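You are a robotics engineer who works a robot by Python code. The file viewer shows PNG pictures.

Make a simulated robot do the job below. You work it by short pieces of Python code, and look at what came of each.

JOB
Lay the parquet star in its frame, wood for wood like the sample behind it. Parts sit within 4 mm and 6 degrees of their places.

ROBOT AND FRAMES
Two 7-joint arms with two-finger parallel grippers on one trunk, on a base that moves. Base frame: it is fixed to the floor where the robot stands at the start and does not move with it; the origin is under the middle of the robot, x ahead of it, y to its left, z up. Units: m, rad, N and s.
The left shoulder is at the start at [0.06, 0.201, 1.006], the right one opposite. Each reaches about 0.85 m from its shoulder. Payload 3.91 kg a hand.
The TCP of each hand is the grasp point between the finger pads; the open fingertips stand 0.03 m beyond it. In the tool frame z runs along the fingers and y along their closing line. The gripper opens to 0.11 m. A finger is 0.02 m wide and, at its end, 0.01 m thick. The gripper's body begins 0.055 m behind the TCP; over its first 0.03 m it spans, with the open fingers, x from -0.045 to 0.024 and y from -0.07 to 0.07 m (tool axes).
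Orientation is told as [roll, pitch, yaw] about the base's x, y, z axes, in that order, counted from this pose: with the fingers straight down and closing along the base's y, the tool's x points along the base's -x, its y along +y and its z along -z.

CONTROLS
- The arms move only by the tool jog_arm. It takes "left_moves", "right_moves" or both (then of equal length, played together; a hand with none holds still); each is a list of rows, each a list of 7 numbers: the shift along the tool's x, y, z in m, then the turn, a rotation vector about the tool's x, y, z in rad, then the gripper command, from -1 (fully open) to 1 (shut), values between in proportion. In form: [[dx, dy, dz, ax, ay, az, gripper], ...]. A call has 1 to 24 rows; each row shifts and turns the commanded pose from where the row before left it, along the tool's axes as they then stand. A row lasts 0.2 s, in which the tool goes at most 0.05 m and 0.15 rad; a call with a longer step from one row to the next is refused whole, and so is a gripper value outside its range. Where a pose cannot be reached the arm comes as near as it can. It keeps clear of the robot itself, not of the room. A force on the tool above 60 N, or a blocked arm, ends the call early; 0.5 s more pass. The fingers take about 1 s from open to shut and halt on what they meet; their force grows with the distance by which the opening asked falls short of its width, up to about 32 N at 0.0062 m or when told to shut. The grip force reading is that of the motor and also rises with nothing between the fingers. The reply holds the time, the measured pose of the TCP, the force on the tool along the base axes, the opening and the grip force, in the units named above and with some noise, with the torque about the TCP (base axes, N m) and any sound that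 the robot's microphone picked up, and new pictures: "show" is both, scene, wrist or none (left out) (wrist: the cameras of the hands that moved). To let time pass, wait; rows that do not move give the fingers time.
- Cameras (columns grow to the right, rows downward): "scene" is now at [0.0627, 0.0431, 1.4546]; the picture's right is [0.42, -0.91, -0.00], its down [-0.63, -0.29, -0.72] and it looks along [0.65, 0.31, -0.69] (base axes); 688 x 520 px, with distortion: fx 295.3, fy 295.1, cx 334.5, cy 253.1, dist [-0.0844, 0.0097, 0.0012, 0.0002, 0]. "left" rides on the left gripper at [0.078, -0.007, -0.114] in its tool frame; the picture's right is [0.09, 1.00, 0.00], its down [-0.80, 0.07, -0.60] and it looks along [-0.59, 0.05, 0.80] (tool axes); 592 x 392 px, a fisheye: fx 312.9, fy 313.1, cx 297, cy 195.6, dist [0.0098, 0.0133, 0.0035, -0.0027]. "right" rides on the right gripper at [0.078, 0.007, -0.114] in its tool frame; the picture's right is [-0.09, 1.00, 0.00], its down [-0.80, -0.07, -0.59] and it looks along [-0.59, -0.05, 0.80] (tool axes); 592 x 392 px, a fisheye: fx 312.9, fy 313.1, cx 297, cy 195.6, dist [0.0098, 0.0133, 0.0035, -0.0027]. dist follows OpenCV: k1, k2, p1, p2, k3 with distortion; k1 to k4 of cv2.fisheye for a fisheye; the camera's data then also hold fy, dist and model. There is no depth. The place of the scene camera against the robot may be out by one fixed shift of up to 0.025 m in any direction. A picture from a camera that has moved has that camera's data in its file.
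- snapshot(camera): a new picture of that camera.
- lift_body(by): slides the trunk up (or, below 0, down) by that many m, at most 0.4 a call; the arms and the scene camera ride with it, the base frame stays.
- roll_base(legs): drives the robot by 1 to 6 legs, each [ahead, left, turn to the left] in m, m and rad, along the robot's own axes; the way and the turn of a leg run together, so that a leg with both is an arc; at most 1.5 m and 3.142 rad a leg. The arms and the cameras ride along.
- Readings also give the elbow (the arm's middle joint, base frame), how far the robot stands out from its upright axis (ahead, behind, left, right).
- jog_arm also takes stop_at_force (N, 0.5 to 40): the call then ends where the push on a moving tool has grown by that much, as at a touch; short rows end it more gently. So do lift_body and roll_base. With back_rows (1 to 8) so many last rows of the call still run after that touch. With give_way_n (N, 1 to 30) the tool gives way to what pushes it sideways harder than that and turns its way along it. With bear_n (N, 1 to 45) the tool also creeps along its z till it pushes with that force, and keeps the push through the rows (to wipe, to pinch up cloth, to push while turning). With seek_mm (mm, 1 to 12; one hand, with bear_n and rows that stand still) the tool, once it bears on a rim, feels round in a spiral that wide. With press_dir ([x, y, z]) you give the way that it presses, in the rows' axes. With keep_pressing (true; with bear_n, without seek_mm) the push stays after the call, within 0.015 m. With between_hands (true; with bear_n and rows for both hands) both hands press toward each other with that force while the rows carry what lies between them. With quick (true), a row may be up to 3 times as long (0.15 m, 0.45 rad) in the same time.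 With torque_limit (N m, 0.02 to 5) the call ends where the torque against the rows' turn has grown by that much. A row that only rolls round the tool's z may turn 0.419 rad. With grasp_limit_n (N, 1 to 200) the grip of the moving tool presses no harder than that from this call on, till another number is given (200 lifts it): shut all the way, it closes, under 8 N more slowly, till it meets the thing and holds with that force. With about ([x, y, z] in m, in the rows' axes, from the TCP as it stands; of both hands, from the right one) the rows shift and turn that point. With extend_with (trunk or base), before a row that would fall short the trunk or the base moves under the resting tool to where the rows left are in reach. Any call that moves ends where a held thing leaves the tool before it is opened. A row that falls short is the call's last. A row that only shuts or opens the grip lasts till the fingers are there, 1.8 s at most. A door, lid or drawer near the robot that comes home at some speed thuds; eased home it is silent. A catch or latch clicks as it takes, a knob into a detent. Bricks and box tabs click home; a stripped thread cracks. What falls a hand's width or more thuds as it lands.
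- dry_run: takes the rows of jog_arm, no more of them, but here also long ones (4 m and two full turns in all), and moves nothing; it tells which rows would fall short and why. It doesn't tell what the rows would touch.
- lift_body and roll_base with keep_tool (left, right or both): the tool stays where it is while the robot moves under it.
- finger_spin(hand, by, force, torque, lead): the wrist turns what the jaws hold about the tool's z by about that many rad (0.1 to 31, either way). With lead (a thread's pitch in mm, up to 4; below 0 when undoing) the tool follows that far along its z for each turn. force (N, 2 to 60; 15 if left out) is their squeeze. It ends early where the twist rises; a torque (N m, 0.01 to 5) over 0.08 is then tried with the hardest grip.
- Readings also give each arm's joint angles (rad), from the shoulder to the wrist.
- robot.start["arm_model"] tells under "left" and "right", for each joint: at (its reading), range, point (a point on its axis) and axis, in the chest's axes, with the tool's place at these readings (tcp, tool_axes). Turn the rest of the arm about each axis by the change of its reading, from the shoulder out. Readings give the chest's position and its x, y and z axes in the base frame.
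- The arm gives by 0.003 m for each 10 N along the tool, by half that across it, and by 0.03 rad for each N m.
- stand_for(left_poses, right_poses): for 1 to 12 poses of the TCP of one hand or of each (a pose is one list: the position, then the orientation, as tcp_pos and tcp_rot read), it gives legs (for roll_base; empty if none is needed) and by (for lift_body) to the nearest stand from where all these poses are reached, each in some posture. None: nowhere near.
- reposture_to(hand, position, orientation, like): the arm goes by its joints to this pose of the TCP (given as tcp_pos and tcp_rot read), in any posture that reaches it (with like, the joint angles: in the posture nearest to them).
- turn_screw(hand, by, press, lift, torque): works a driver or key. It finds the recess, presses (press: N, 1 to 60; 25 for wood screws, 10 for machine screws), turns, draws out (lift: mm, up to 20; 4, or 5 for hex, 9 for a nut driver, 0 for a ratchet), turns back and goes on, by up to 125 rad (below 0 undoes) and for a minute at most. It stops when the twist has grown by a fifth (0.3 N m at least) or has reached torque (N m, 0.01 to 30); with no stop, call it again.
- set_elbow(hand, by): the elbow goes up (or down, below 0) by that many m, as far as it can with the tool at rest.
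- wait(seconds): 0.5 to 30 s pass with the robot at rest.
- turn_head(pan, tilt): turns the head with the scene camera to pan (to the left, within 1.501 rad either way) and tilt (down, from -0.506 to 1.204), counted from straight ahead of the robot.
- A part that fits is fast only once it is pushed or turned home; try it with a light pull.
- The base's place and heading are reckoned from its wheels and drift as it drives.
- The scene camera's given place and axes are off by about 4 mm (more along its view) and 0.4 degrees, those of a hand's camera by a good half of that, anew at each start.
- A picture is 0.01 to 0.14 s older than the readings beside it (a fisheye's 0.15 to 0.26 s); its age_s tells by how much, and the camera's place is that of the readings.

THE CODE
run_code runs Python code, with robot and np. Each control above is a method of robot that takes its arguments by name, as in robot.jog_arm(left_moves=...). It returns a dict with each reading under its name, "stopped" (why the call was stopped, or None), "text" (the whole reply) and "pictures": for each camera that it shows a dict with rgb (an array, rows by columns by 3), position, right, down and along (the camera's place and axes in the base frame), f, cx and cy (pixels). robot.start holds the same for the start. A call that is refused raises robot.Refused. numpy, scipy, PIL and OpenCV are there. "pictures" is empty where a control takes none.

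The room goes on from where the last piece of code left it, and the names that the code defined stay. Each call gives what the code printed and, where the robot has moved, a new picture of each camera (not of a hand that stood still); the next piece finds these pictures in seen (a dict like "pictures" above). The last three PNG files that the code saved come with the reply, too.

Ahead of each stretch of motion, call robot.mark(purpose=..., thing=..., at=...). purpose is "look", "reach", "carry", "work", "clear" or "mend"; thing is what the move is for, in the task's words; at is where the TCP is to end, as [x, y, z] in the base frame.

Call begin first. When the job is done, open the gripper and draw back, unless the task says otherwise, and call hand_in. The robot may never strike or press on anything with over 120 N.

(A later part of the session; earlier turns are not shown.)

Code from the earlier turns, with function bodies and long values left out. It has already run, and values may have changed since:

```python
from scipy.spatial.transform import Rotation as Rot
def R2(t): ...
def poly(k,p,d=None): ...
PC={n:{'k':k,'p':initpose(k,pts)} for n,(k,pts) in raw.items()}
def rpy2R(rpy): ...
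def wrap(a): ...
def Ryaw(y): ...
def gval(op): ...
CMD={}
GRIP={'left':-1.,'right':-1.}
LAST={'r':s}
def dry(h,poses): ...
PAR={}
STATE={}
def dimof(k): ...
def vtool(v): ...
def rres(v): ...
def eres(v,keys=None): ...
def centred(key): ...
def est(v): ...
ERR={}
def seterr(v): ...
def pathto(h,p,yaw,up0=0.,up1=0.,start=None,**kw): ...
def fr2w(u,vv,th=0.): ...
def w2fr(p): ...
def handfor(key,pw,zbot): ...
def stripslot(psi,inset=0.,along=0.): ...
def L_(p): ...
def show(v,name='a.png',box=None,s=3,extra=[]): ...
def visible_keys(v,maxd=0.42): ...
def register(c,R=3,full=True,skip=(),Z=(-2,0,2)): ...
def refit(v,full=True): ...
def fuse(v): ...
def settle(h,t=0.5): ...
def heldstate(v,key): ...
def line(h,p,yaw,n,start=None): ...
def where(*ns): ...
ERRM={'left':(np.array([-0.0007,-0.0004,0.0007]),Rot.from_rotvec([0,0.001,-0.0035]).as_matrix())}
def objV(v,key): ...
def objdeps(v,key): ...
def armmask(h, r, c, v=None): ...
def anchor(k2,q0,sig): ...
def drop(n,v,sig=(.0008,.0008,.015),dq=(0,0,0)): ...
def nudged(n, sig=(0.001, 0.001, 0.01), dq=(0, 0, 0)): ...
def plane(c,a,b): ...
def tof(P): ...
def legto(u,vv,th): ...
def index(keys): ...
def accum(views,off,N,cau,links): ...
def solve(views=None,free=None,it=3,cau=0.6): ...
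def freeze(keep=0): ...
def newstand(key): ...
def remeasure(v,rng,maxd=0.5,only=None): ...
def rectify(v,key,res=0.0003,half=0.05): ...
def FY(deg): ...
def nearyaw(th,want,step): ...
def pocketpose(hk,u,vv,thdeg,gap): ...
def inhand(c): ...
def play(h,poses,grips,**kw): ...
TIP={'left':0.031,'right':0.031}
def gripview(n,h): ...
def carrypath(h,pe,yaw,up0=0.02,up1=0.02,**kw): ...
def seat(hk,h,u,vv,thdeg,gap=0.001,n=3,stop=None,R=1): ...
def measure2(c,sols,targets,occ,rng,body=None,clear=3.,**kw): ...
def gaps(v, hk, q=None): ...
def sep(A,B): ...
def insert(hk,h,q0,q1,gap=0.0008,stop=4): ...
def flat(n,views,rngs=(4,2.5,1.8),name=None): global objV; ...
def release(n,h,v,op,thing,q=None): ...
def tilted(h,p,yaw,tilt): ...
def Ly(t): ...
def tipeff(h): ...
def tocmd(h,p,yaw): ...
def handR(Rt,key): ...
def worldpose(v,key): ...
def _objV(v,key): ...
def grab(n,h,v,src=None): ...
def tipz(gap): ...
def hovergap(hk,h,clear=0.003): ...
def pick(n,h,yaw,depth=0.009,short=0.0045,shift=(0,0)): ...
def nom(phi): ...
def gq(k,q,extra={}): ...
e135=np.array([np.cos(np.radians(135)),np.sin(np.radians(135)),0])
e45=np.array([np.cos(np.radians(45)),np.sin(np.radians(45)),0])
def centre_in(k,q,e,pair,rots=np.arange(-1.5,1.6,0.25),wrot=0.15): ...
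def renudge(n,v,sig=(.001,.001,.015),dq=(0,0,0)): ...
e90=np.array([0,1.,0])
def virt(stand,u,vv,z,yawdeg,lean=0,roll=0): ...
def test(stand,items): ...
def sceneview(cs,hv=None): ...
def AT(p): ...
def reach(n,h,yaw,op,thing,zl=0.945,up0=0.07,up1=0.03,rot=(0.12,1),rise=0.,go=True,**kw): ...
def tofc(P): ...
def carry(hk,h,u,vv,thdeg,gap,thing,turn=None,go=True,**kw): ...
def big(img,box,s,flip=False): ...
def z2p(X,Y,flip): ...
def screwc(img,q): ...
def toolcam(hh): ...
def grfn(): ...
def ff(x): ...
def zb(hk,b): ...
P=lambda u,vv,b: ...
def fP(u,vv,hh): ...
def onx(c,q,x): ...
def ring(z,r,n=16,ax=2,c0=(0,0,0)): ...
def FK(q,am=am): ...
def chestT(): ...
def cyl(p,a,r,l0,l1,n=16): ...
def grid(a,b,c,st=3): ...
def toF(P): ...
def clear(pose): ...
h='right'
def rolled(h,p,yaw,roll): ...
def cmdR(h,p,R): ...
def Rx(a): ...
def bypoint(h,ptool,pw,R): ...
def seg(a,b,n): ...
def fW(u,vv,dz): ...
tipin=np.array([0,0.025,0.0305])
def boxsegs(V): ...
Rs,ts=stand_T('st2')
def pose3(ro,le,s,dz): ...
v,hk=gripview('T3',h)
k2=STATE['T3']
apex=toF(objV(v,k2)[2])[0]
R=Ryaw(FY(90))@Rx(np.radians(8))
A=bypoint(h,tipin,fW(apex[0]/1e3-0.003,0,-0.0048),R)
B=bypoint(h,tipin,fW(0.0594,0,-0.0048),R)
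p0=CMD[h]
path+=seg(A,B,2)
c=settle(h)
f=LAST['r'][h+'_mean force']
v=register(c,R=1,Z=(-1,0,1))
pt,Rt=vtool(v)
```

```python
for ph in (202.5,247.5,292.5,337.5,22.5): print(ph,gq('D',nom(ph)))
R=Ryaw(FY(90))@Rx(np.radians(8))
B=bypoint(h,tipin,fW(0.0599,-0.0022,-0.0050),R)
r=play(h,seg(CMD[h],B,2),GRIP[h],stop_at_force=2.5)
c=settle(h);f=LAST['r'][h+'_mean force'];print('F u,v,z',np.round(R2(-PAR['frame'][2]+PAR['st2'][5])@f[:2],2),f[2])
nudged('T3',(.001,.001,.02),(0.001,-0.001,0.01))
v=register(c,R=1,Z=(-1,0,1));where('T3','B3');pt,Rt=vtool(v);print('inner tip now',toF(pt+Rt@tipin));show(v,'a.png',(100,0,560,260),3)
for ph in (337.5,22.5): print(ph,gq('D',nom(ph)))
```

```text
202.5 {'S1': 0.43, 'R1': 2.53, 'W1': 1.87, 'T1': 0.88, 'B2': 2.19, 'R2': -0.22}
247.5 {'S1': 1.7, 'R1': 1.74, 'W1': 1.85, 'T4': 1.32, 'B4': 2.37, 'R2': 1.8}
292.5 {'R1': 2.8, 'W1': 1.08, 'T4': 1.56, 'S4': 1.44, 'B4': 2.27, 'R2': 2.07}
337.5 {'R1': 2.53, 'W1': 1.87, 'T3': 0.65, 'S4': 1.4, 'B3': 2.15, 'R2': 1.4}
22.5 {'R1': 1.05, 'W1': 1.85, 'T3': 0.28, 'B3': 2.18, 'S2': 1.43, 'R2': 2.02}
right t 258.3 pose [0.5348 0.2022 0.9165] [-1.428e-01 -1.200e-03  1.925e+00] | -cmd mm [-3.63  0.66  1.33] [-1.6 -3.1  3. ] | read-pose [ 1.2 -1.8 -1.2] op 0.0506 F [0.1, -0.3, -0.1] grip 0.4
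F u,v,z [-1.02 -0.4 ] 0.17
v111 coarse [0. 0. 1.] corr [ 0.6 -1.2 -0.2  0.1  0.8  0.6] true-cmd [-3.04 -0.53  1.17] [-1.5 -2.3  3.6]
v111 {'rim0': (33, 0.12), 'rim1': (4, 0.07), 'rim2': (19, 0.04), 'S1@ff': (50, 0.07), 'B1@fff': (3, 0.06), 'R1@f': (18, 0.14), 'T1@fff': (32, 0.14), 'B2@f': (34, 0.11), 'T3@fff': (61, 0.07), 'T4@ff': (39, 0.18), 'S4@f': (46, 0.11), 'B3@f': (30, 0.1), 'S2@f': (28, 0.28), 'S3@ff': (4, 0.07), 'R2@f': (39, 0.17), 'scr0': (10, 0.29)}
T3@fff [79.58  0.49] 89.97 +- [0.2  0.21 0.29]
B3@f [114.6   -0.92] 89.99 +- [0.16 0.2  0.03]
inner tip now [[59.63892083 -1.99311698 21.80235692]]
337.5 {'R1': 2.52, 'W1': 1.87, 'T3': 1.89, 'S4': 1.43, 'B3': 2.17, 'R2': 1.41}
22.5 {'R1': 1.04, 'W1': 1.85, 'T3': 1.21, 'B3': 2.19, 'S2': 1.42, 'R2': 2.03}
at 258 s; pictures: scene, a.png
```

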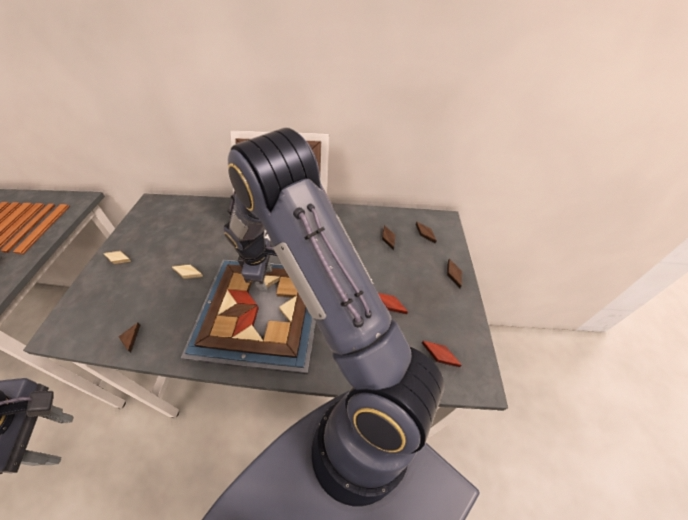

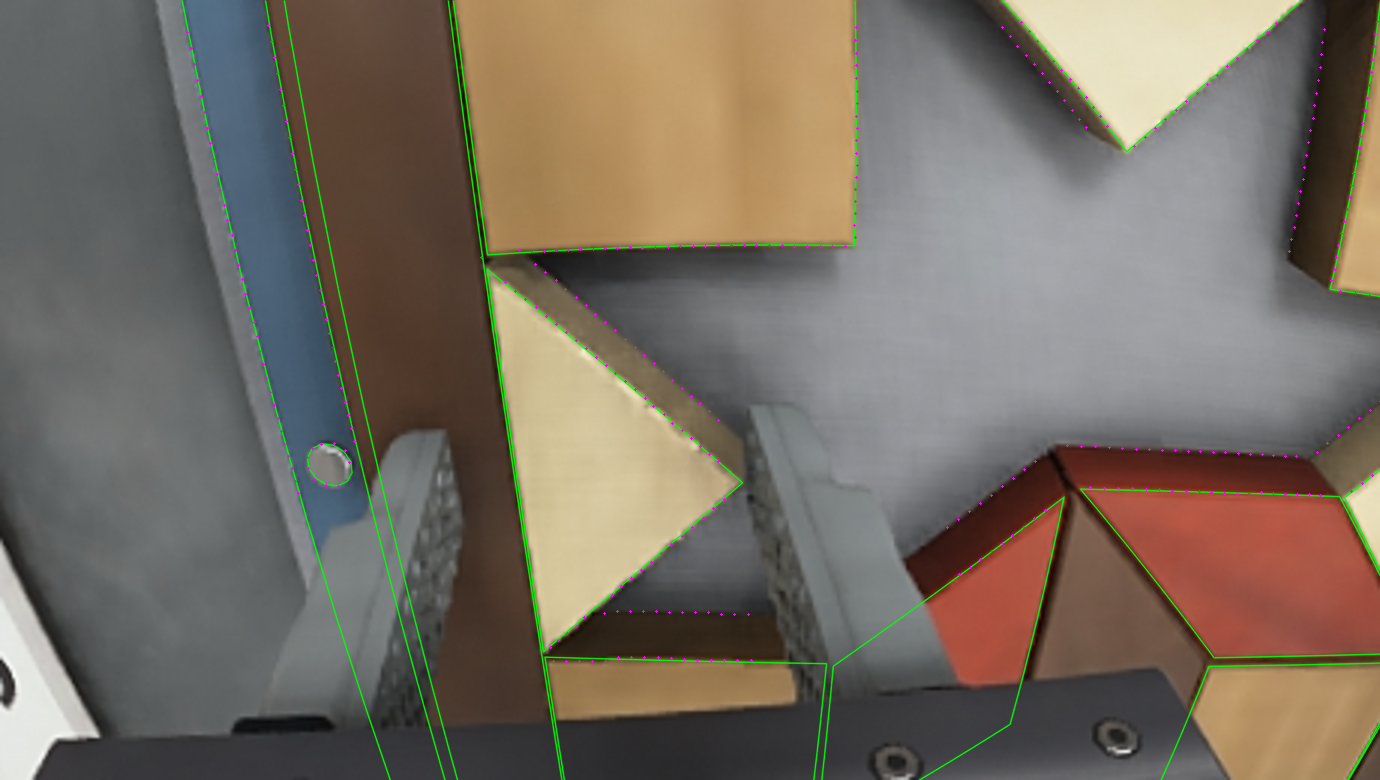

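```python
ERRM['right']=(np.array([-.0010,0.0,.0020]),Rot.from_rotvec([.002,-.0005,0]).as_matrix())
freeze(2)
yaw=nearyaw(PAR['W2@t'][2]+np.pi/8,38,np.pi);print(np.degrees(wrap(yaw-PAR['frame'][2])))
ERR[h]=ERRM[h];p=PAR['W2@t'];p0,R0=CMD[h];eu=Rs.T@np.r_[R2(PAR['frame'][2])@[1,0],0]
pre=[(p0+[0,0,0.011]-0.003*eu,R0)]
path=pre+pathto(h,[p[0],p[1],0.945],yaw,0.035,0.012,rot=(0.03,1),start=pre[0],via=[Rs.T@(fP(170,-230,100)-ts)])
C=np.array([clear(q) for q in path]);d=dry(h,path)['text'];print(len(path),d,C.min(0));assert C.min()>25 and d.startswith('every')
robot.mark(purpose='reach',thing='dark diamond',at=AT([p[0],p[1],0.9]))
r=play(h,path,[GRIP[h]]*2+[gval(0.056)]*(len(path)-2));c=settle(h);v=register(c)
where('W2');show(v,'a.png',(100,0,560,260),3)
```

```text
38.72270123748319
12 every row is in reach [ 72. 125. 158.  93.]
right t 261.7 pose [ 0.8756 -0.0546  0.9439] [-0.0049  0.0029  1.0357] | -cmd mm [1.08 0.42 0.82] [-2.9 -3.3  5. ] | read-pose [-0.8 -0.3 -1.4] op 0.0565 F [-0.4, 0.2, 0.4] grip 0.1
v112 coarse [-1. -1.  0.] corr [-1.1 -0.7 -1.  -0.6 -0.2 -1.3] true-cmd [-0.04 -0.32 -0.19] [-3.4 -3.4  3.7]
v112 {'W2@t': (93, 0.14), 'W3@t': (100, 0.18)}
W2@t [ 308.17 -359.66] 16.28 +- [0.26 0.28 0.09]
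at 262 s; pictures: scene, right, a.png
```

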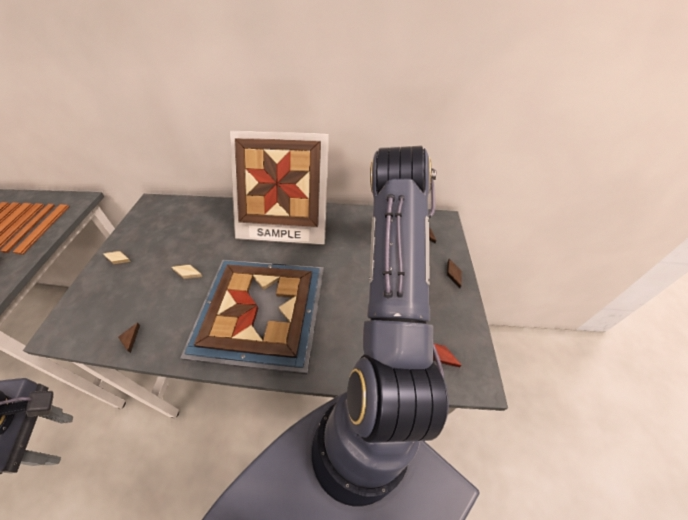

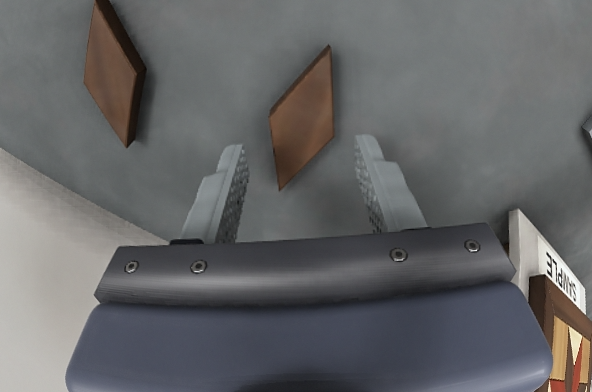

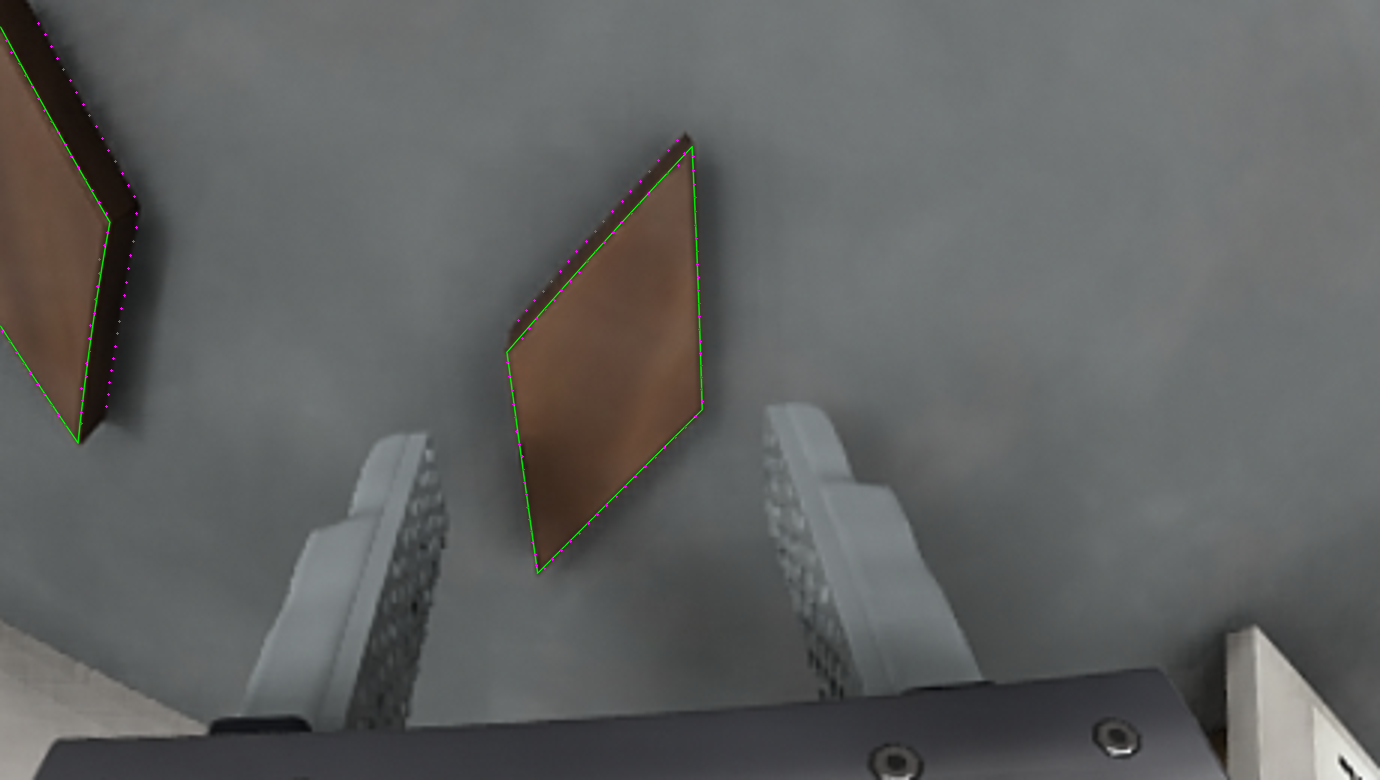

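```python
yaw=nearyaw(PAR['W2@t'][2]+np.pi/8,38,np.pi)
v,hk=pick('W2',h,yaw,depth=0.0092)
show(v,'b.png',(150,40,442,240),3)
def bestv(q,e,pair):
    best=None
    for b in np.arange(-.006,.00601,.00005):
        qq=np.array(q)+b*e;A=poly('D',fr2w(qq[0],qq[1],np.radians(qq[2])),dimof('D'))
        s=min(sep(A,poly(PC[m]['k'],PAR[STATE[m]],dimof(PC[m]['k']))) for m in pair)
        if best is None or s>best[0]: best=(s,qq)
    return best[1]
for b,al in ((45,6),(45,8),(40,6),(40,8),(35,6),(35,4),(30,4),(25,3),(20,2),(15,1),(10,0),(5,-0.5),(0,-0.5)):
    q=bestv([-.0495+b/1e3,-.0205,22.5-al],e90,['S1','R2']);print(b,al,np.round(q*[1e3,1e3,1],2),gq('D',q))
```

```text
right t 263.5 pose [ 0.8746 -0.0532  0.8994] [3.6000e-03 7.0000e-04 1.0247e+00] | -cmd mm [0.99 1.45 1.36] [-2.1 -0.1 -3.3] | read-pose [ 0.4 -1.2 -1.1] op 0.0397 F [-0.1, -0.1, 0.9] grip 18.8
true-cmd [1.22 0.2  0.34] [-2.2  0.  -3.1]
v113 {'W2@h': (89, 0.13), 'W3@t': (123, 0.12)}
W2@h x,y mm [-1.3  -0.11] deg -22.3 depth 8.65 tilt [-3.7 -0.5]
45 6 [ -4.5  -22.75  16.5 ] {'S1': 2.04, 'W1': 4.4, 'R2': 2.07}
45 8 [ -4.5  -23.45  14.5 ] {'S1': 2.58, 'R2': 2.58}
40 6 [ -9.5 -22.5  16.5] {'S1': 1.76, 'W1': 4.67, 'R2': 1.74}
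40 8 [ -9.5  -23.15  14.5 ] {'S1': 2.18, 'R2': 2.2}
35 6 [-14.5 -22.3  16.5] {'S1': 1.44, 'W1': 4.99, 'R2': 1.45}
35 4 [-14.5  -21.75  18.5 ] {'S1': 1.08, 'R1': 4.81, 'W1': 4.03, 'R2': 1.12}
30 4 [-19.5 -21.6  18.5] {'S1': 0.88, 'W1': 4.23, 'R2': 0.88}
25 3 [-24.5  -21.25  19.5 ] {'S1': 0.59, 'R1': 4.58, 'W1': 3.84, 'R2': 0.57}
20 2 [-29.5 -21.   20.5] {'S1': 0.37, 'R1': 4.08, 'W1': 3.36, 'R2': 0.35}
15 1 [-34.5  -20.85  21.5 ] {'S1': 0.22, 'R1': 3.49, 'W1': 2.81, 'R2': 0.25}
10 0 [-39.5  -20.75  22.5 ] {'S1': 0.19, 'R1': 2.77, 'W1': 2.12, 'R2': 0.2}
5 -0.5 [-44.5  -20.55  23.  ] {'S1': -0.03, 'R1': 2.17, 'W1': 1.53, 'T1': 4.77, 'R2': -0.02}
0 -0.5 [-49.5 -20.6  23. ] {'S1': -0.08, 'R1': 2.57, 'W1': 1.62, 'T1': 1.24, 'B2': 2.38, 'R2': -0.05}
at 263 s; pictures: scene, right, b.png
```

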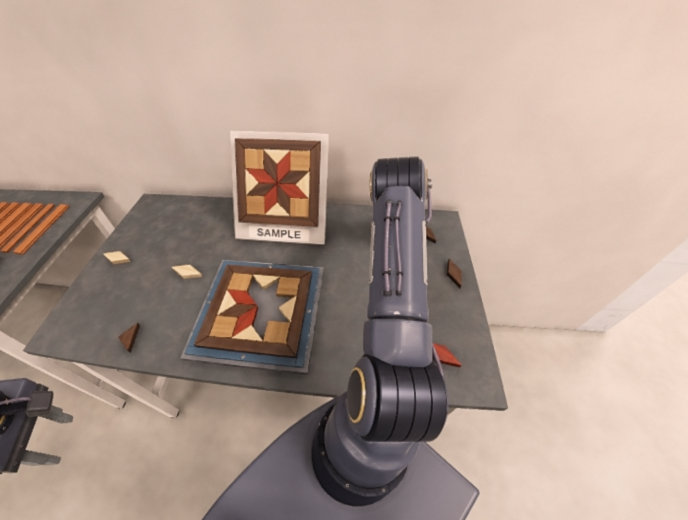

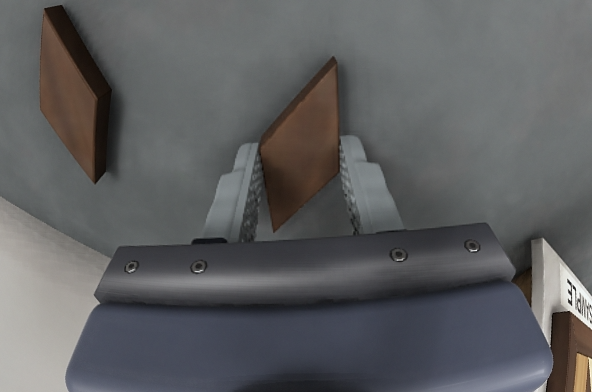

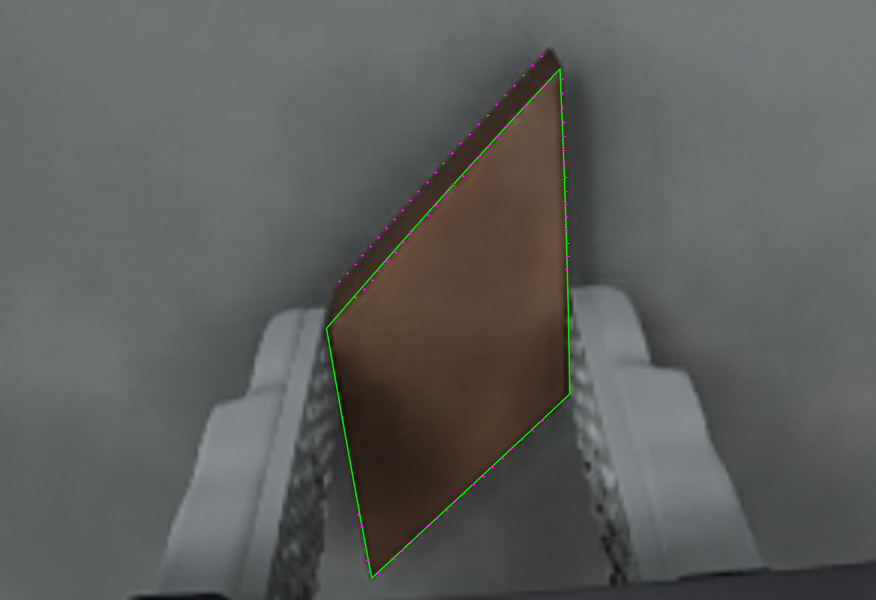

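```python
qe=bestv([-.0075,-.0228,15.5],e90,['S1','R2']);print(qe,gq('D',qe))
path=carry(hk,h,*qe,hovergap(hk,h,0.0035),'dark diamond',up0=0.02,up1=0.012,go=False);C=np.array([clear(q) for q in path]);print(C.min(0));assert C.min()>40
v=carry(hk,h,*qe,hovergap(hk,h,0.0035),'dark diamond',up0=0.02,up1=0.012)
print(gaps(v,hk));where('S1','R2','T1');show(v,'a.png',(100,0,560,260),3)
```

```text
[-7.500e-03 -2.295e-02  1.550e+01] {'S1': 2.09, 'W1': 4.98, 'R2': 2.12}
21 every row is in reach
[[ 308.  308.  308.  301.  279.  256.  233.  210.  187.  164.  141.  118.
    95.   73.   50.   27.    4.   -6.   -6.   -6.   -6.]
 [-359. -359. -359. -352. -328. -303. -278. -254. -229. -205. -180. -156.
  -131. -106.  -82.  -57.  -32.  -22.  -22.  -22.  -22.]
 [  41.   50.   63.   74.   80.   83.   85.   87.   89.   91.   92.   94.
    95.   96.   97.   97.   97.   90.   78.   70.   66.]]
[106. 133. 160.  93.]
21 every row is in reach
right t 268.4 pose [0.4602 0.151  0.9296] [0.0024 0.002  1.0153] | -cmd mm [-1.91 -1.13  2.37] [1.6 2.5 0.6] | read-pose [-0.2  1.4 -0.1] op 0.0397 F [-0.3, 0.4, -0.9] grip 19.0
[0.03, 0.19, -0.65] [0.01, -0.04, -0.06] [-0.377, 0.794, -0.583, 1.833, 0.101, 0.588, 0.096]
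v114 coarse [ 0. -1.  0.] corr [-0.2  0.9 -0.1 -0.3 -1.1  0.8] true-cmd [-2.13 -0.26  2.26] [1.3 1.4 1.3]
v114 {'rim0': (11, 0.16), 'rim1': (27, 0.04), 'rim2': (45, 0.13), 'rim3': (65, 0.08), 'S1@ff': (49, 0.12), 'B1@fff': (31, 0.07), 'R1@f': (10, 0.21), 'xT@t': (3, 0.11), 'T1@fff': (40, 0.18), 'B2@f': (59, 0.05), 'T3@fff': (1, 0.12), 'T4@ff': (62, 0.12), 'W2@h': (89, 0.15), 'S4@f': (27, 0.13), 'B3@f': (16, 0.03), 'B4@ff': (74, 0.19), 'S3@ff': (23, 0.12), 'R2@f': (42, 0.13), 'scr3': (12, 0.12)}
held in frame: u,v mm [ -8.71 -22.84] deg 15.53 bottom over floor 19.1 tilt mrad [-0.6  2.9]
tips over tops 10.45
{'S1': 2.06, 'R1': 5.89, 'W1': 5.02, 'R2': 1.99}
S1@ff [-70.89 -69.59] 179.98 +- [0.16 0.16 0.09]
R2@f [-50.32  19.49] 158.47 +- [0.2  0.16 0.07]
T1@fff [-79.62  -0.62] -89.7 +- [0.16 0.19 0.14]
at 268 s; pictures: scene, right, a.png
```

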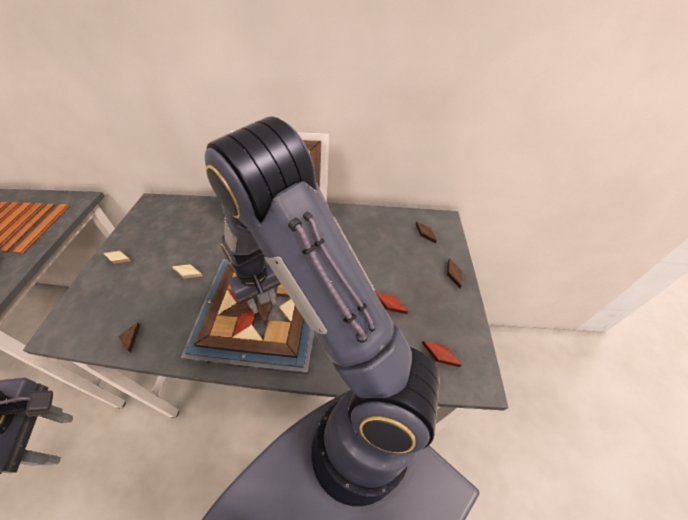

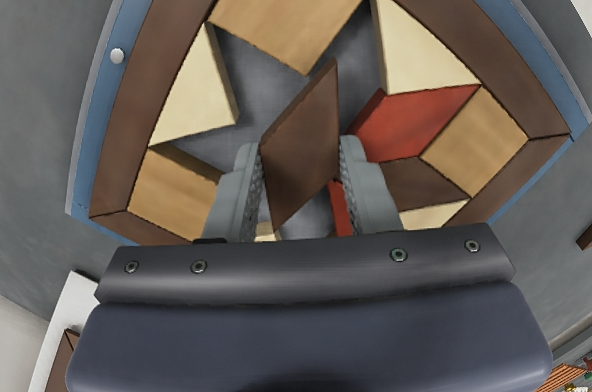

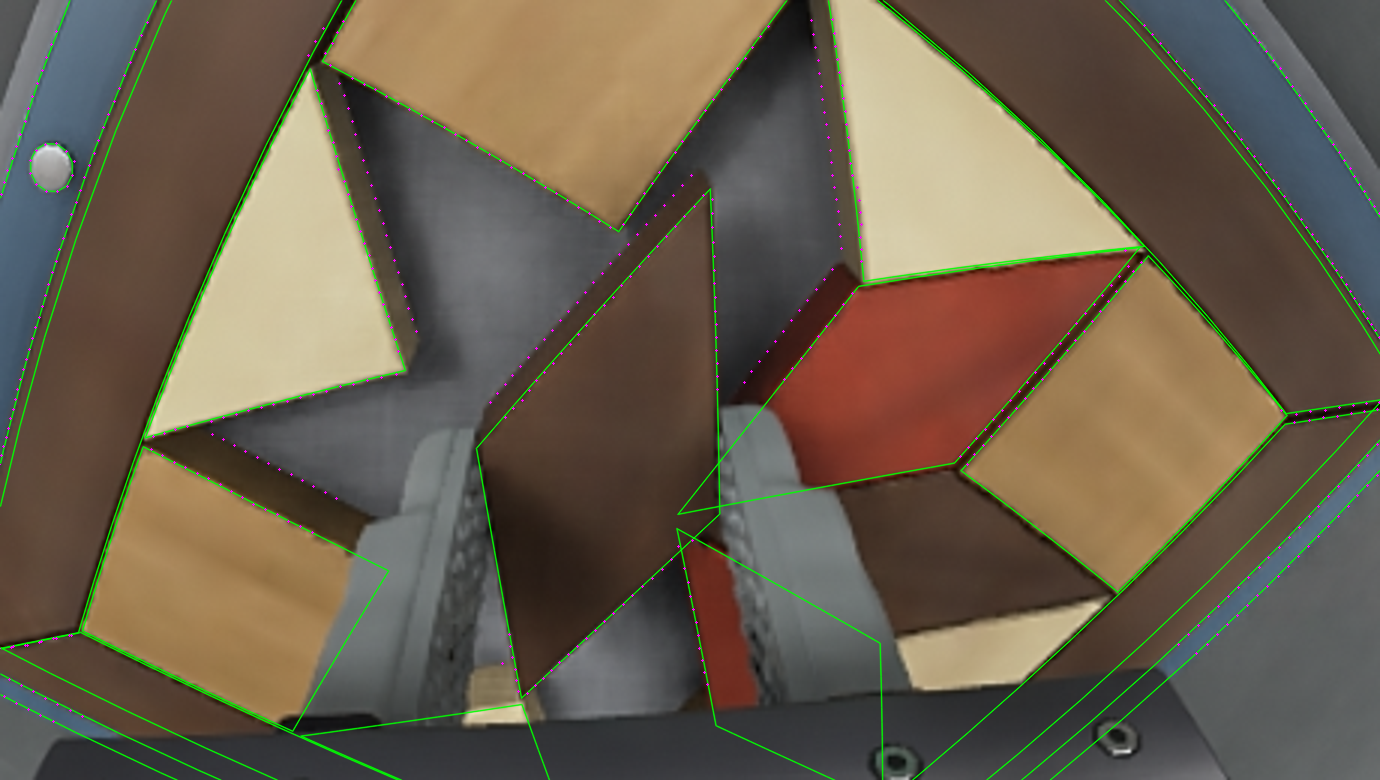

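```python
def glide(hk,h,qs,stop=3):
    path=[tocmd(h,*pocketpose(hk,q[0]/1e3,q[1]/1e3,q[2],q[3]/1e3)) for q in qs]
    r=play(h,path,GRIP[h],**({'stop_at_force':stop} if stop else {}))
    if r['stopped']:
        CMD[h]=(np.array(r[h+'_tcp_pos'])-ERR[h][0],ERR[h][1].T@rpy2R(r[h+'_tcp_rot']))
    c=settle(h);f=LAST['r'][h+'_mean force'];print('F u,v,z',np.round(R2(-PAR['frame'][2]+PAR['st2'][5])@f[:2],2),f[2],LAST['r'][h+'_wrist_torque'])
    return c
def after(c,hk):
    v=register(c,R=1,Z=(-1,0,1));heldstate(v,hk);print('tips over tops',round((vtool(v)[0][2]-tipz(0))*1e3,2),gaps(v,hk));return v
c=glide(hk,h,[(-8.7,-22.84,15.53,6),(-9,-22.8,15.6,2.5),(-14,-22.2,17,2),(-22,-21.4,19,2),(-31,-20.6,20.8,2),(-40,-20.0,22.3,2),(-47,-19.9,22.5,1.8),(-49.5,-20.5,22.5,1.3),(-50.4,-20.9,22.5,1.0)])
nudged('R2',(.0006,.001,.015),(0,.0008,-.005));nudged('S1',(.0005,.0008,.012),(0,-.0003,0))
v=after(c,hk);where('R2','S1','T1');show(v,'a.png',(100,0,560,260),3)
```

```text
right t 271.7 pose [0.4202 0.1392 0.9208] [-4.7000e-03 -6.0000e-04  1.1345e+00] | -cmd mm [-1.97 -0.37  2.97] [-0.1 -3.2 -1.9] | read-pose [ 0.9  0.2 -1.1] op 0.0397 F [-0.1, 0.2, 0.8] grip 19.2
F u,v,z [-0.45  0.06] -0.11 [0.0, -0.01, 0.0]
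v115 coarse [-1. -1.  0.] corr [-0.2 -0.6 -0.6 -1.   1.1  0.3] true-cmd [-2.14 -0.93  2.42] [-1.1 -2.1 -1.6]
v115 {'rim0': (11, 0.12), 'rim1': (10, 0.08), 'rim2': (70, 0.17), 'rim3': (72, 0.1), 'S1@fff': (47, 0.17), 'B1@fff': (5, 0.02), 'xT@t': (34, 0.06), 'B2@f': (72, 0.07), 'T4@ff': (57, 0.16), 'W2@h': (60, 0.28), 'S4@f': (33, 0.18), 'B3@f': (14, 0.15), 'B4@ff': (76, 0.15), 'S3@ff': (1, 0.28), 'scr2': (12, 0.17), 'scr3': (12, 0.15)}
held in frame: u,v mm [-50.72 -21.65] deg 22.33 bottom over floor 9.88 tilt mrad [-5.4  5.8]
tips over tops 1.17 {'S1': 0.83, 'R1': 3.83, 'W1': 3.46, 'T1': 0.73, 'B2': 0.93, 'R2': 1.74}
R2@ff [-50.32  20.28] 158.18 +- [0.71 0.96 0.86]
S1@fff [-70.9  -71.09] 179.87 +- [0.21 0.22 0.31]
T1@fff [-79.61  -0.63] -89.7 +- [0.16 0.19 0.14]
at 272 s; pictures: scene, right, a.png
```

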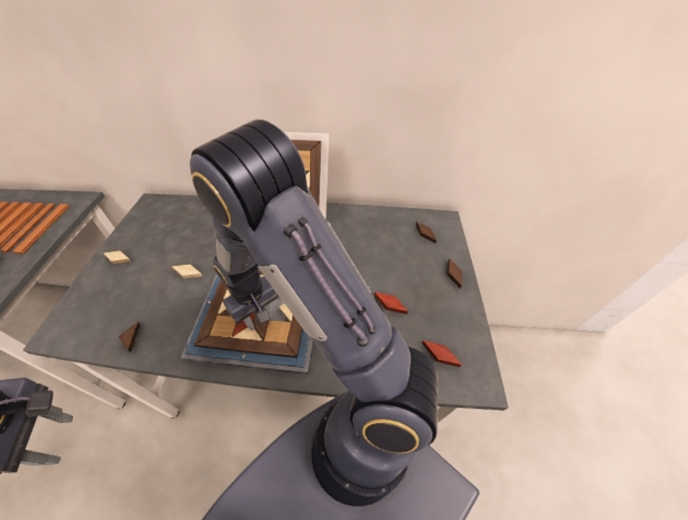

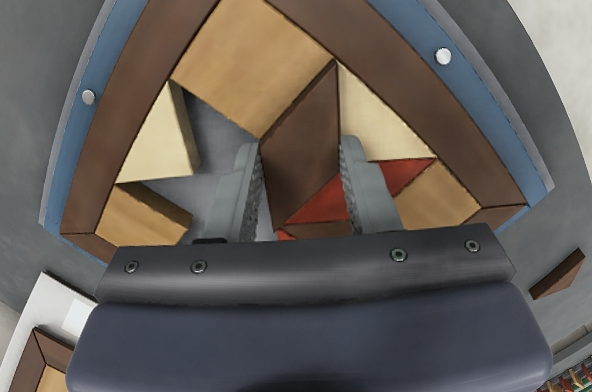

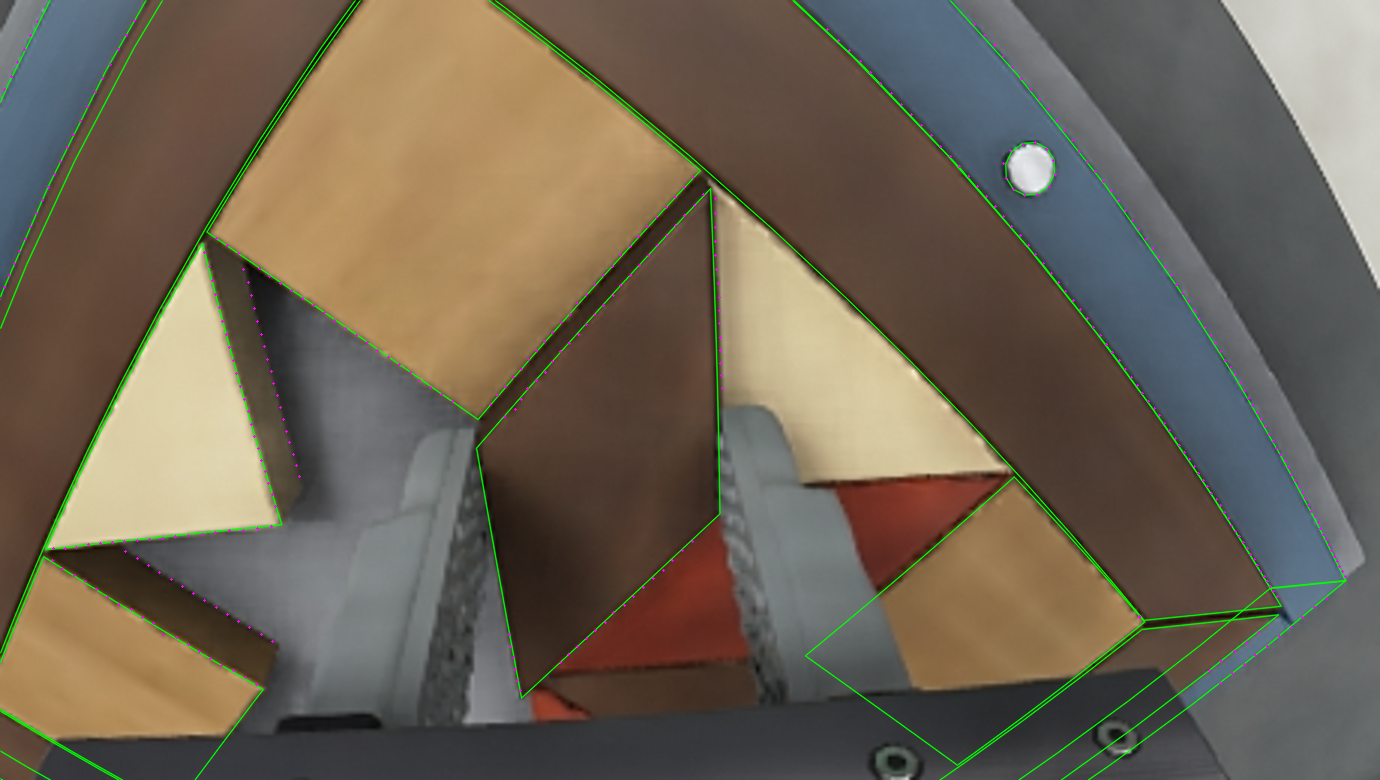

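```python
q=(-.0504,-.0210,22.5)
r=play(h,line(h,*pocketpose(hk,*q,0.0007),1),GRIP[h])
v=release('W2',h,v,0.046,'dark diamond',q=q)
where('R2','S1','T1');flat('W2',[v]);show(v,'a.png',(100,0,560,260),3)
for ph in (247.5,292.5,337.5,22.5): print(ph,gq('D',nom(ph)))
```

```text
right t 273.6 pose [0.4213 0.1384 0.9191] [ 0.0025 -0.0032  1.1429] | -cmd mm [-1.01 -1.8   1.79] [ 3.  -1.2  3.5] | read-pose [-1.  -0.8 -0.2] op 0.0457 F [-0.1, 0.0, 0.2] grip 0.2
v116 {'rim0': (2, 0.12), 'rim1': (10, 0.14), 'rim2': (70, 0.15), 'rim3': (72, 0.07), 'S1@fff': (24, 0.09), 'B1@fff': (5, 0.01), 'R1@f': (1, 0.17), 'xT@t': (33, 0.07), 'T1@fff': (1, 0.1), 'B2@f': (74, 0.1), 'T4@ff': (58, 0.13), 'W2@f': (23, 0.31), 'S4@f': (32, 0.15), 'B3@f': (6, 0.47), 'B4@ff': (76, 0.15), 'S3@ff': (1, 0.13), 'R2@ff': (11, 0.65), 'scr2': (12, 0.15), 'scr3': (12, 0.15)}
W2@f [-50.52 -21.33] 21.88 +- [0.26 0.36 0.21]
R2@ff [-50.32  20.75] 158.09 +- [0.6  0.44 0.62]
S1@fff [-70.91 -71.15] -179.99 +- [0.19 0.2  0.24]
T1@fff [-79.6   -0.63] -89.69 +- [0.16 0.19 0.13]
W2 shift [  1.7   0.4  19.6  -1.7 -20.   -9.4] +- [ 1.8  1.7  9.5  2.6 79.6 29.5] corner heights [-1.7 -2.2 -1.7 -1.2]
247.5 {'S1': 1.76, 'R1': 1.75, 'W1': 1.86, 'T4': 1.38, 'W2': 0.54, 'B4': 2.38, 'R2': 2.55}
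292.5 {'R1': 2.8, 'W1': 1.09, 'T4': 1.59, 'W2': 2.39, 'S4': 1.45, 'B4': 2.27, 'R2': 2.35}
337.5 {'R1': 2.51, 'W1': 1.88, 'T3': 1.87, 'W2': 3.11, 'S4': 1.45, 'B3': 2.18, 'R2': 1.7}
22.5 {'R1': 1.03, 'W1': 1.86, 'T3': 1.24, 'W2': 2.31, 'B3': 2.19, 'S2': 1.41, 'R2': 2.55}
at 274 s; pictures: scene, right, a.png
```

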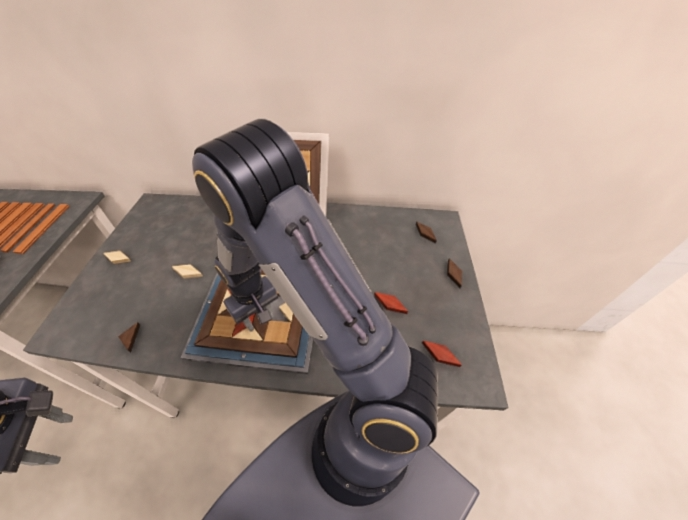

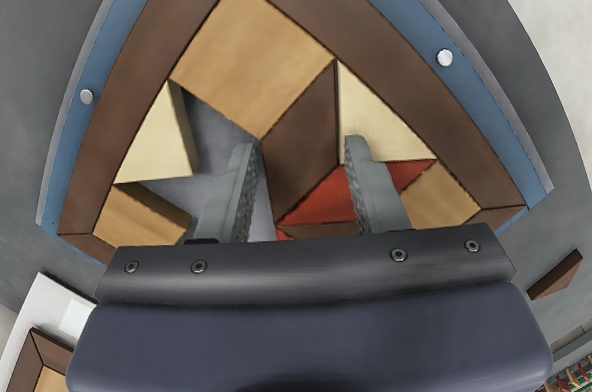

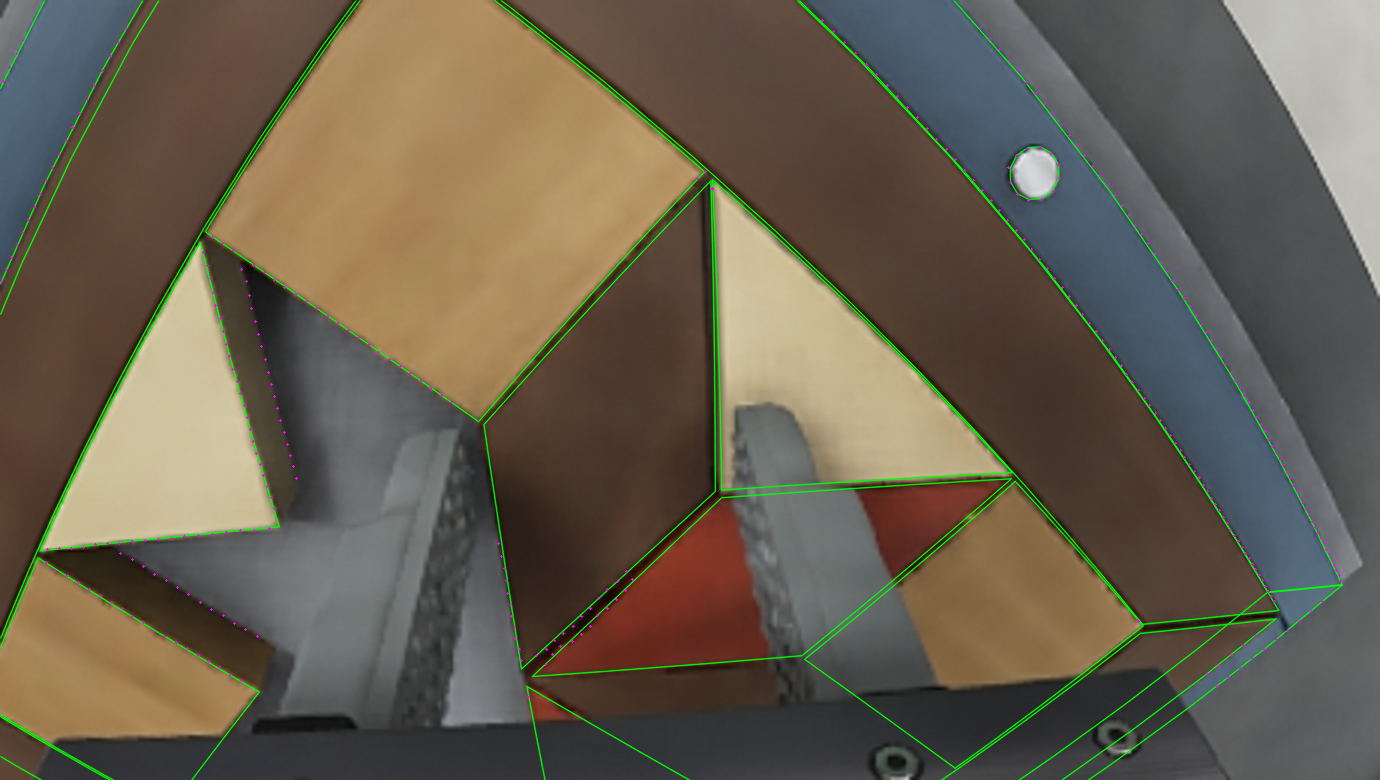

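```python
freeze(2)
yaw=nearyaw(PAR['R3@t'][2]-np.pi/8,36,np.pi);print(np.degrees(wrap(yaw-PAR['frame'][2])))
v=reach('R3',h,yaw,0.056,'red diamond',up0=0.04,up1=0.015)
where('R3');show(v,'a.png',(100,0,560,260),3)
```

```text
36.41756955142992
10 every row is in reach
right t 276.6 pose [ 0.6355 -0.1434  0.9468] [-0.0015  0.0012  0.9937] | -cmd mm [ 0.78 -0.48  3.71] [ 0.2 -1.2  3.2] | read-pose [-1.4 -0.8 -1. ] op 0.0559 F [-0.8, -0.1, -0.9] grip 0.1
[0.424, 0.33, -0.656, 2.091, 0.035, 0.485, -0.799]
v117 coarse [0. 0. 0.] corr [-0.8 -0.7 -0.9 -2.7  0.5  1.7] true-cmd [-0.04 -1.16  2.81] [-2.6 -0.7  4.9]
v117 {'rim3': (53, 0.07), 'S1@fff': (1, 0.43), 'R1@f': (15, 0.1), 'T4@ff': (17, 0.15), 'W2@f': (8, 0.29), 'W3@t': (29, 0.16), 'W4@t': (62, 0.21), 'S4@f': (6, 0.14), 'B4@ff': (29, 0.28), 'R3@t': (90, 0.07)}
R3@t [  52.66 -358.69] 58.92 +- [0.23 0.21 0.07]
at 277 s; pictures: scene, right, a.png
```

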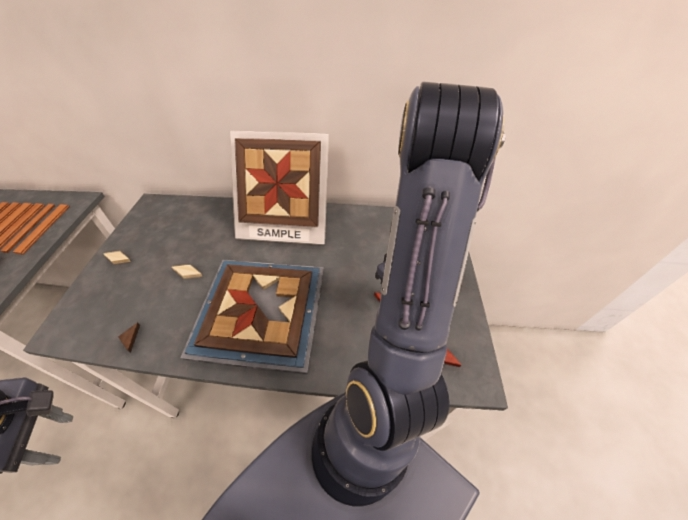

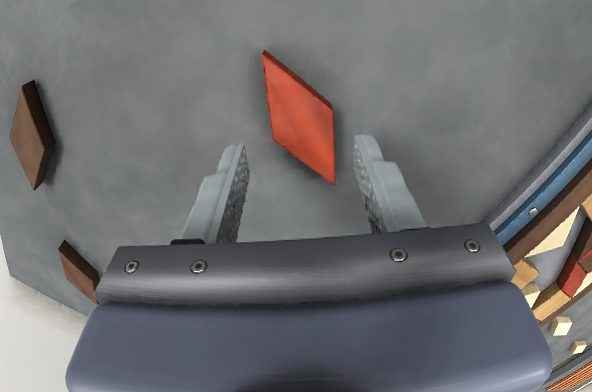

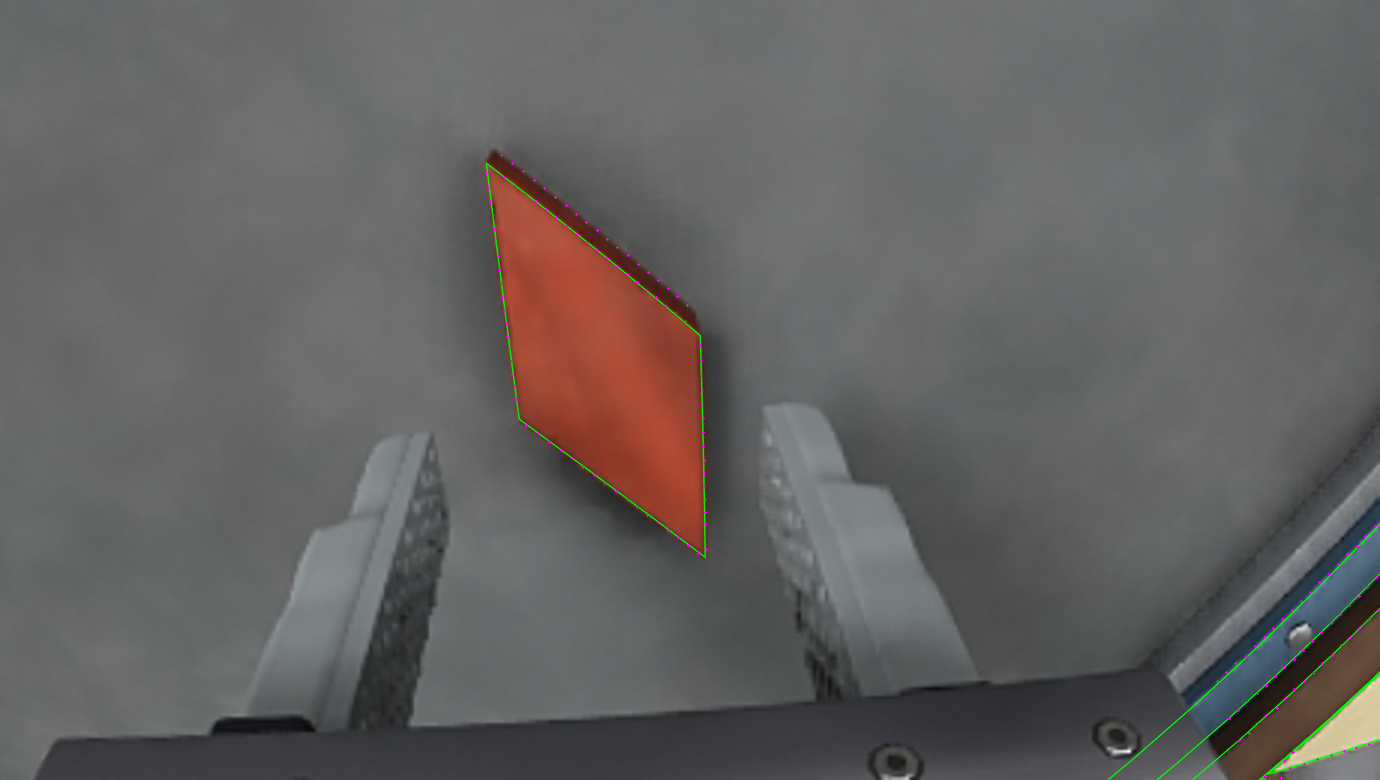

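```python
yaw=nearyaw(PAR['R3@t'][2]-np.pi/8,36,np.pi)
v,hk=pick('R3',h,yaw,depth=0.0092)
show(v,'b.png',(150,40,442,240),3)
dep=TIP[h]+PAR[hk][3];assert 0.0080<dep<0.011 and LAST['r'][h+'_gripper_force']>14
n0=nom(247.5);n0[2]=67.5
for b,al in ((35,6),(30,5),(30,4),(25,4),(25,3),(20,2),(15,1),(10,0),(5,0),(0,0)):
    q=bestv(n0+b/1e3*e45-[0,0,al],e135,['W2','T4','W1','R1']);print(b,al,np.round(q*[1e3,1e3,1],2),gq('D',q))
qe=bestv(n0+0.032*e45-[0,0,5],e135,['W2','T4','W1','R1']);print(qe,gq('D',qe))
v=carry(hk,h,*qe,hovergap(hk,h,0.0035),'red diamond',up0=0.02,up1=0.012)
print(gaps(v,hk));where('W2','T4','S1','R2');show(v,'a.png',(100,0,560,260),3)
```

```text
right t 278.1 pose [ 0.6334 -0.1422  0.8968] [ 0.0042 -0.0031  0.985 ] | -cmd mm [-0.34 -0.47  1.75] [ 2.4  1.1 -0.6] | read-pose [-0.9 -0.1  0.5] op 0.0397 F [0.1, 0.2, 0.1] grip 18.6
true-cmd [-0.56 -1.04  1.74] [ 0.8 -0.3 -0.1]
v118 {'rim3': (37, 0.14), 'R1@f': (6, 0.11), 'T3@fff': (2, 0.29), 'T4@ff': (18, 0.22), 'W3@t': (34, 0.1), 'W4@t': (9, 0.27), 'S4@f': (6, 0.26), 'B4@ff': (26, 0.26), 'R3@h': (83, 0.07), 'S2@f': (17, 0.22)}
R3@h x,y mm [ 0.48 -0.17] deg 22.76 depth 10.33 tilt [-2.2  2.5]
35 6 [  5.73 -26.24  61.5 ] {'R1': 4.75, 'T4': 2.11, 'W2': 2.1}
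30 5 [  1.84 -29.42  62.5 ] {'R1': 4.43, 'T4': 1.72, 'W2': 1.77}
30 4 [  1.66 -29.25  63.5 ] {'R1': 3.84, 'W1': 4.56, 'T4': 1.6, 'W2': 1.64}
25 4 [ -2.02 -32.64  63.5 ] {'R1': 3.98, 'W1': 4.71, 'T4': 1.46, 'W2': 1.49}
25 3 [ -2.16 -32.5   64.5 ] {'R1': 3.34, 'W1': 4.09, 'T4': 1.37, 'W2': 1.42, 'R2': 4.88}
20 2 [ -5.94 -35.79  65.5 ] {'R1': 2.71, 'W1': 3.5, 'T4': 1.25, 'W2': 1.25, 'R2': 4.3}
15 1 [ -9.65 -39.15  66.5 ] {'R1': 2.01, 'W1': 2.82, 'T4': 1.2, 'W2': 1.19, 'R2': 3.64}
10 0 [-13.15 -42.72  67.5 ] {'R1': 1.42, 'W1': 2.26, 'T4': 1.0, 'W2': 0.98, 'R2': 3.09}
5 0 [-16.69 -46.25  67.5 ] {'R1': 1.42, 'W1': 2.26, 'T4': 1.0, 'W2': 0.98, 'R2': 3.09}
0 0 [-20.22 -49.79  67.5 ] {'S1': 2.04, 'R1': 1.47, 'W1': 2.26, 'T4': 0.99, 'W2': 0.98, 'B4': 2.1, 'R2': 3.09}
[ 3.28805146e-03 -2.80453939e-02  6.25000000e+01] {'R1': 4.31, 'T4': 1.85, 'W2': 1.8}
17 every row is in reach
right t 282.3 pose [0.473  0.1503 0.9294] [ 9.0000e-04 -6.0000e-04  1.0481e+00] | -cmd mm [-0.04  0.62  3.86] [ 3.  -0.  -0.2] | read-pose [-0.5 -0.1 -0.1] op 0.0397 F [-0.3, 0.2, 1.2] grip 18.7
[-0.21, -0.16, -0.03] [0.02, -0.02, 0.01] [-0.37, 0.801, -0.616, 1.826, 0.147, 0.59, -0.002]
v119 coarse [-1. -1.  0.] corr [-1.3 -0.8 -0.6 -0.6  1.3 -0.3] true-cmd [-1.36 -0.21  3.24] [ 2.4  1.3 -0.5]
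v119 {'rim0': (14, 0.03), 'rim1': (26, 0.06), 'rim2': (36, 0.09), 'rim3': (63, 0.08), 'S1@fff': (25, 0.09), 'B1@fff': (29, 0.1), 'xT@t': (3, 0.18), 'B2@f': (55, 0.07), 'T3@fff': (9, 0.16), 'T4@ff': (48, 0.19), 'W2@f': (14, 0.33), 'S4@f': (26, 0.13), 'B3@f': (20, 0.16), 'B4@ff': (70, 0.16), 'R3@h': (83, 0.12), 'R2@ff': (15, 0.09), 'scr3': (12, 0.11)}
held in frame: u,v mm [  2.8  -28.09] deg 62.51 bottom over floor 20.09 tilt mrad [2.3 2.4]
tips over tops 9.72
{'R1': 4.02, 'W1': 4.72, 'T4': 2.13, 'W2': 1.49, 'R2': 5.4}
W2@f [-50.79 -21.65] 22.02 +- [0.25 0.27 0.22]
T4@ff [ -0.12 -79.5 ] -0.02 +- [0.16 0.16 0.11]
S1@fff [-70.89 -71.13] -179.89 +- [0.18 0.2  0.2 ]
R2@ff [-50.31  20.54] 158.69 +- [0.58 0.33 0.38]
at 282 s; pictures: scene, right, b.png, a.png
```

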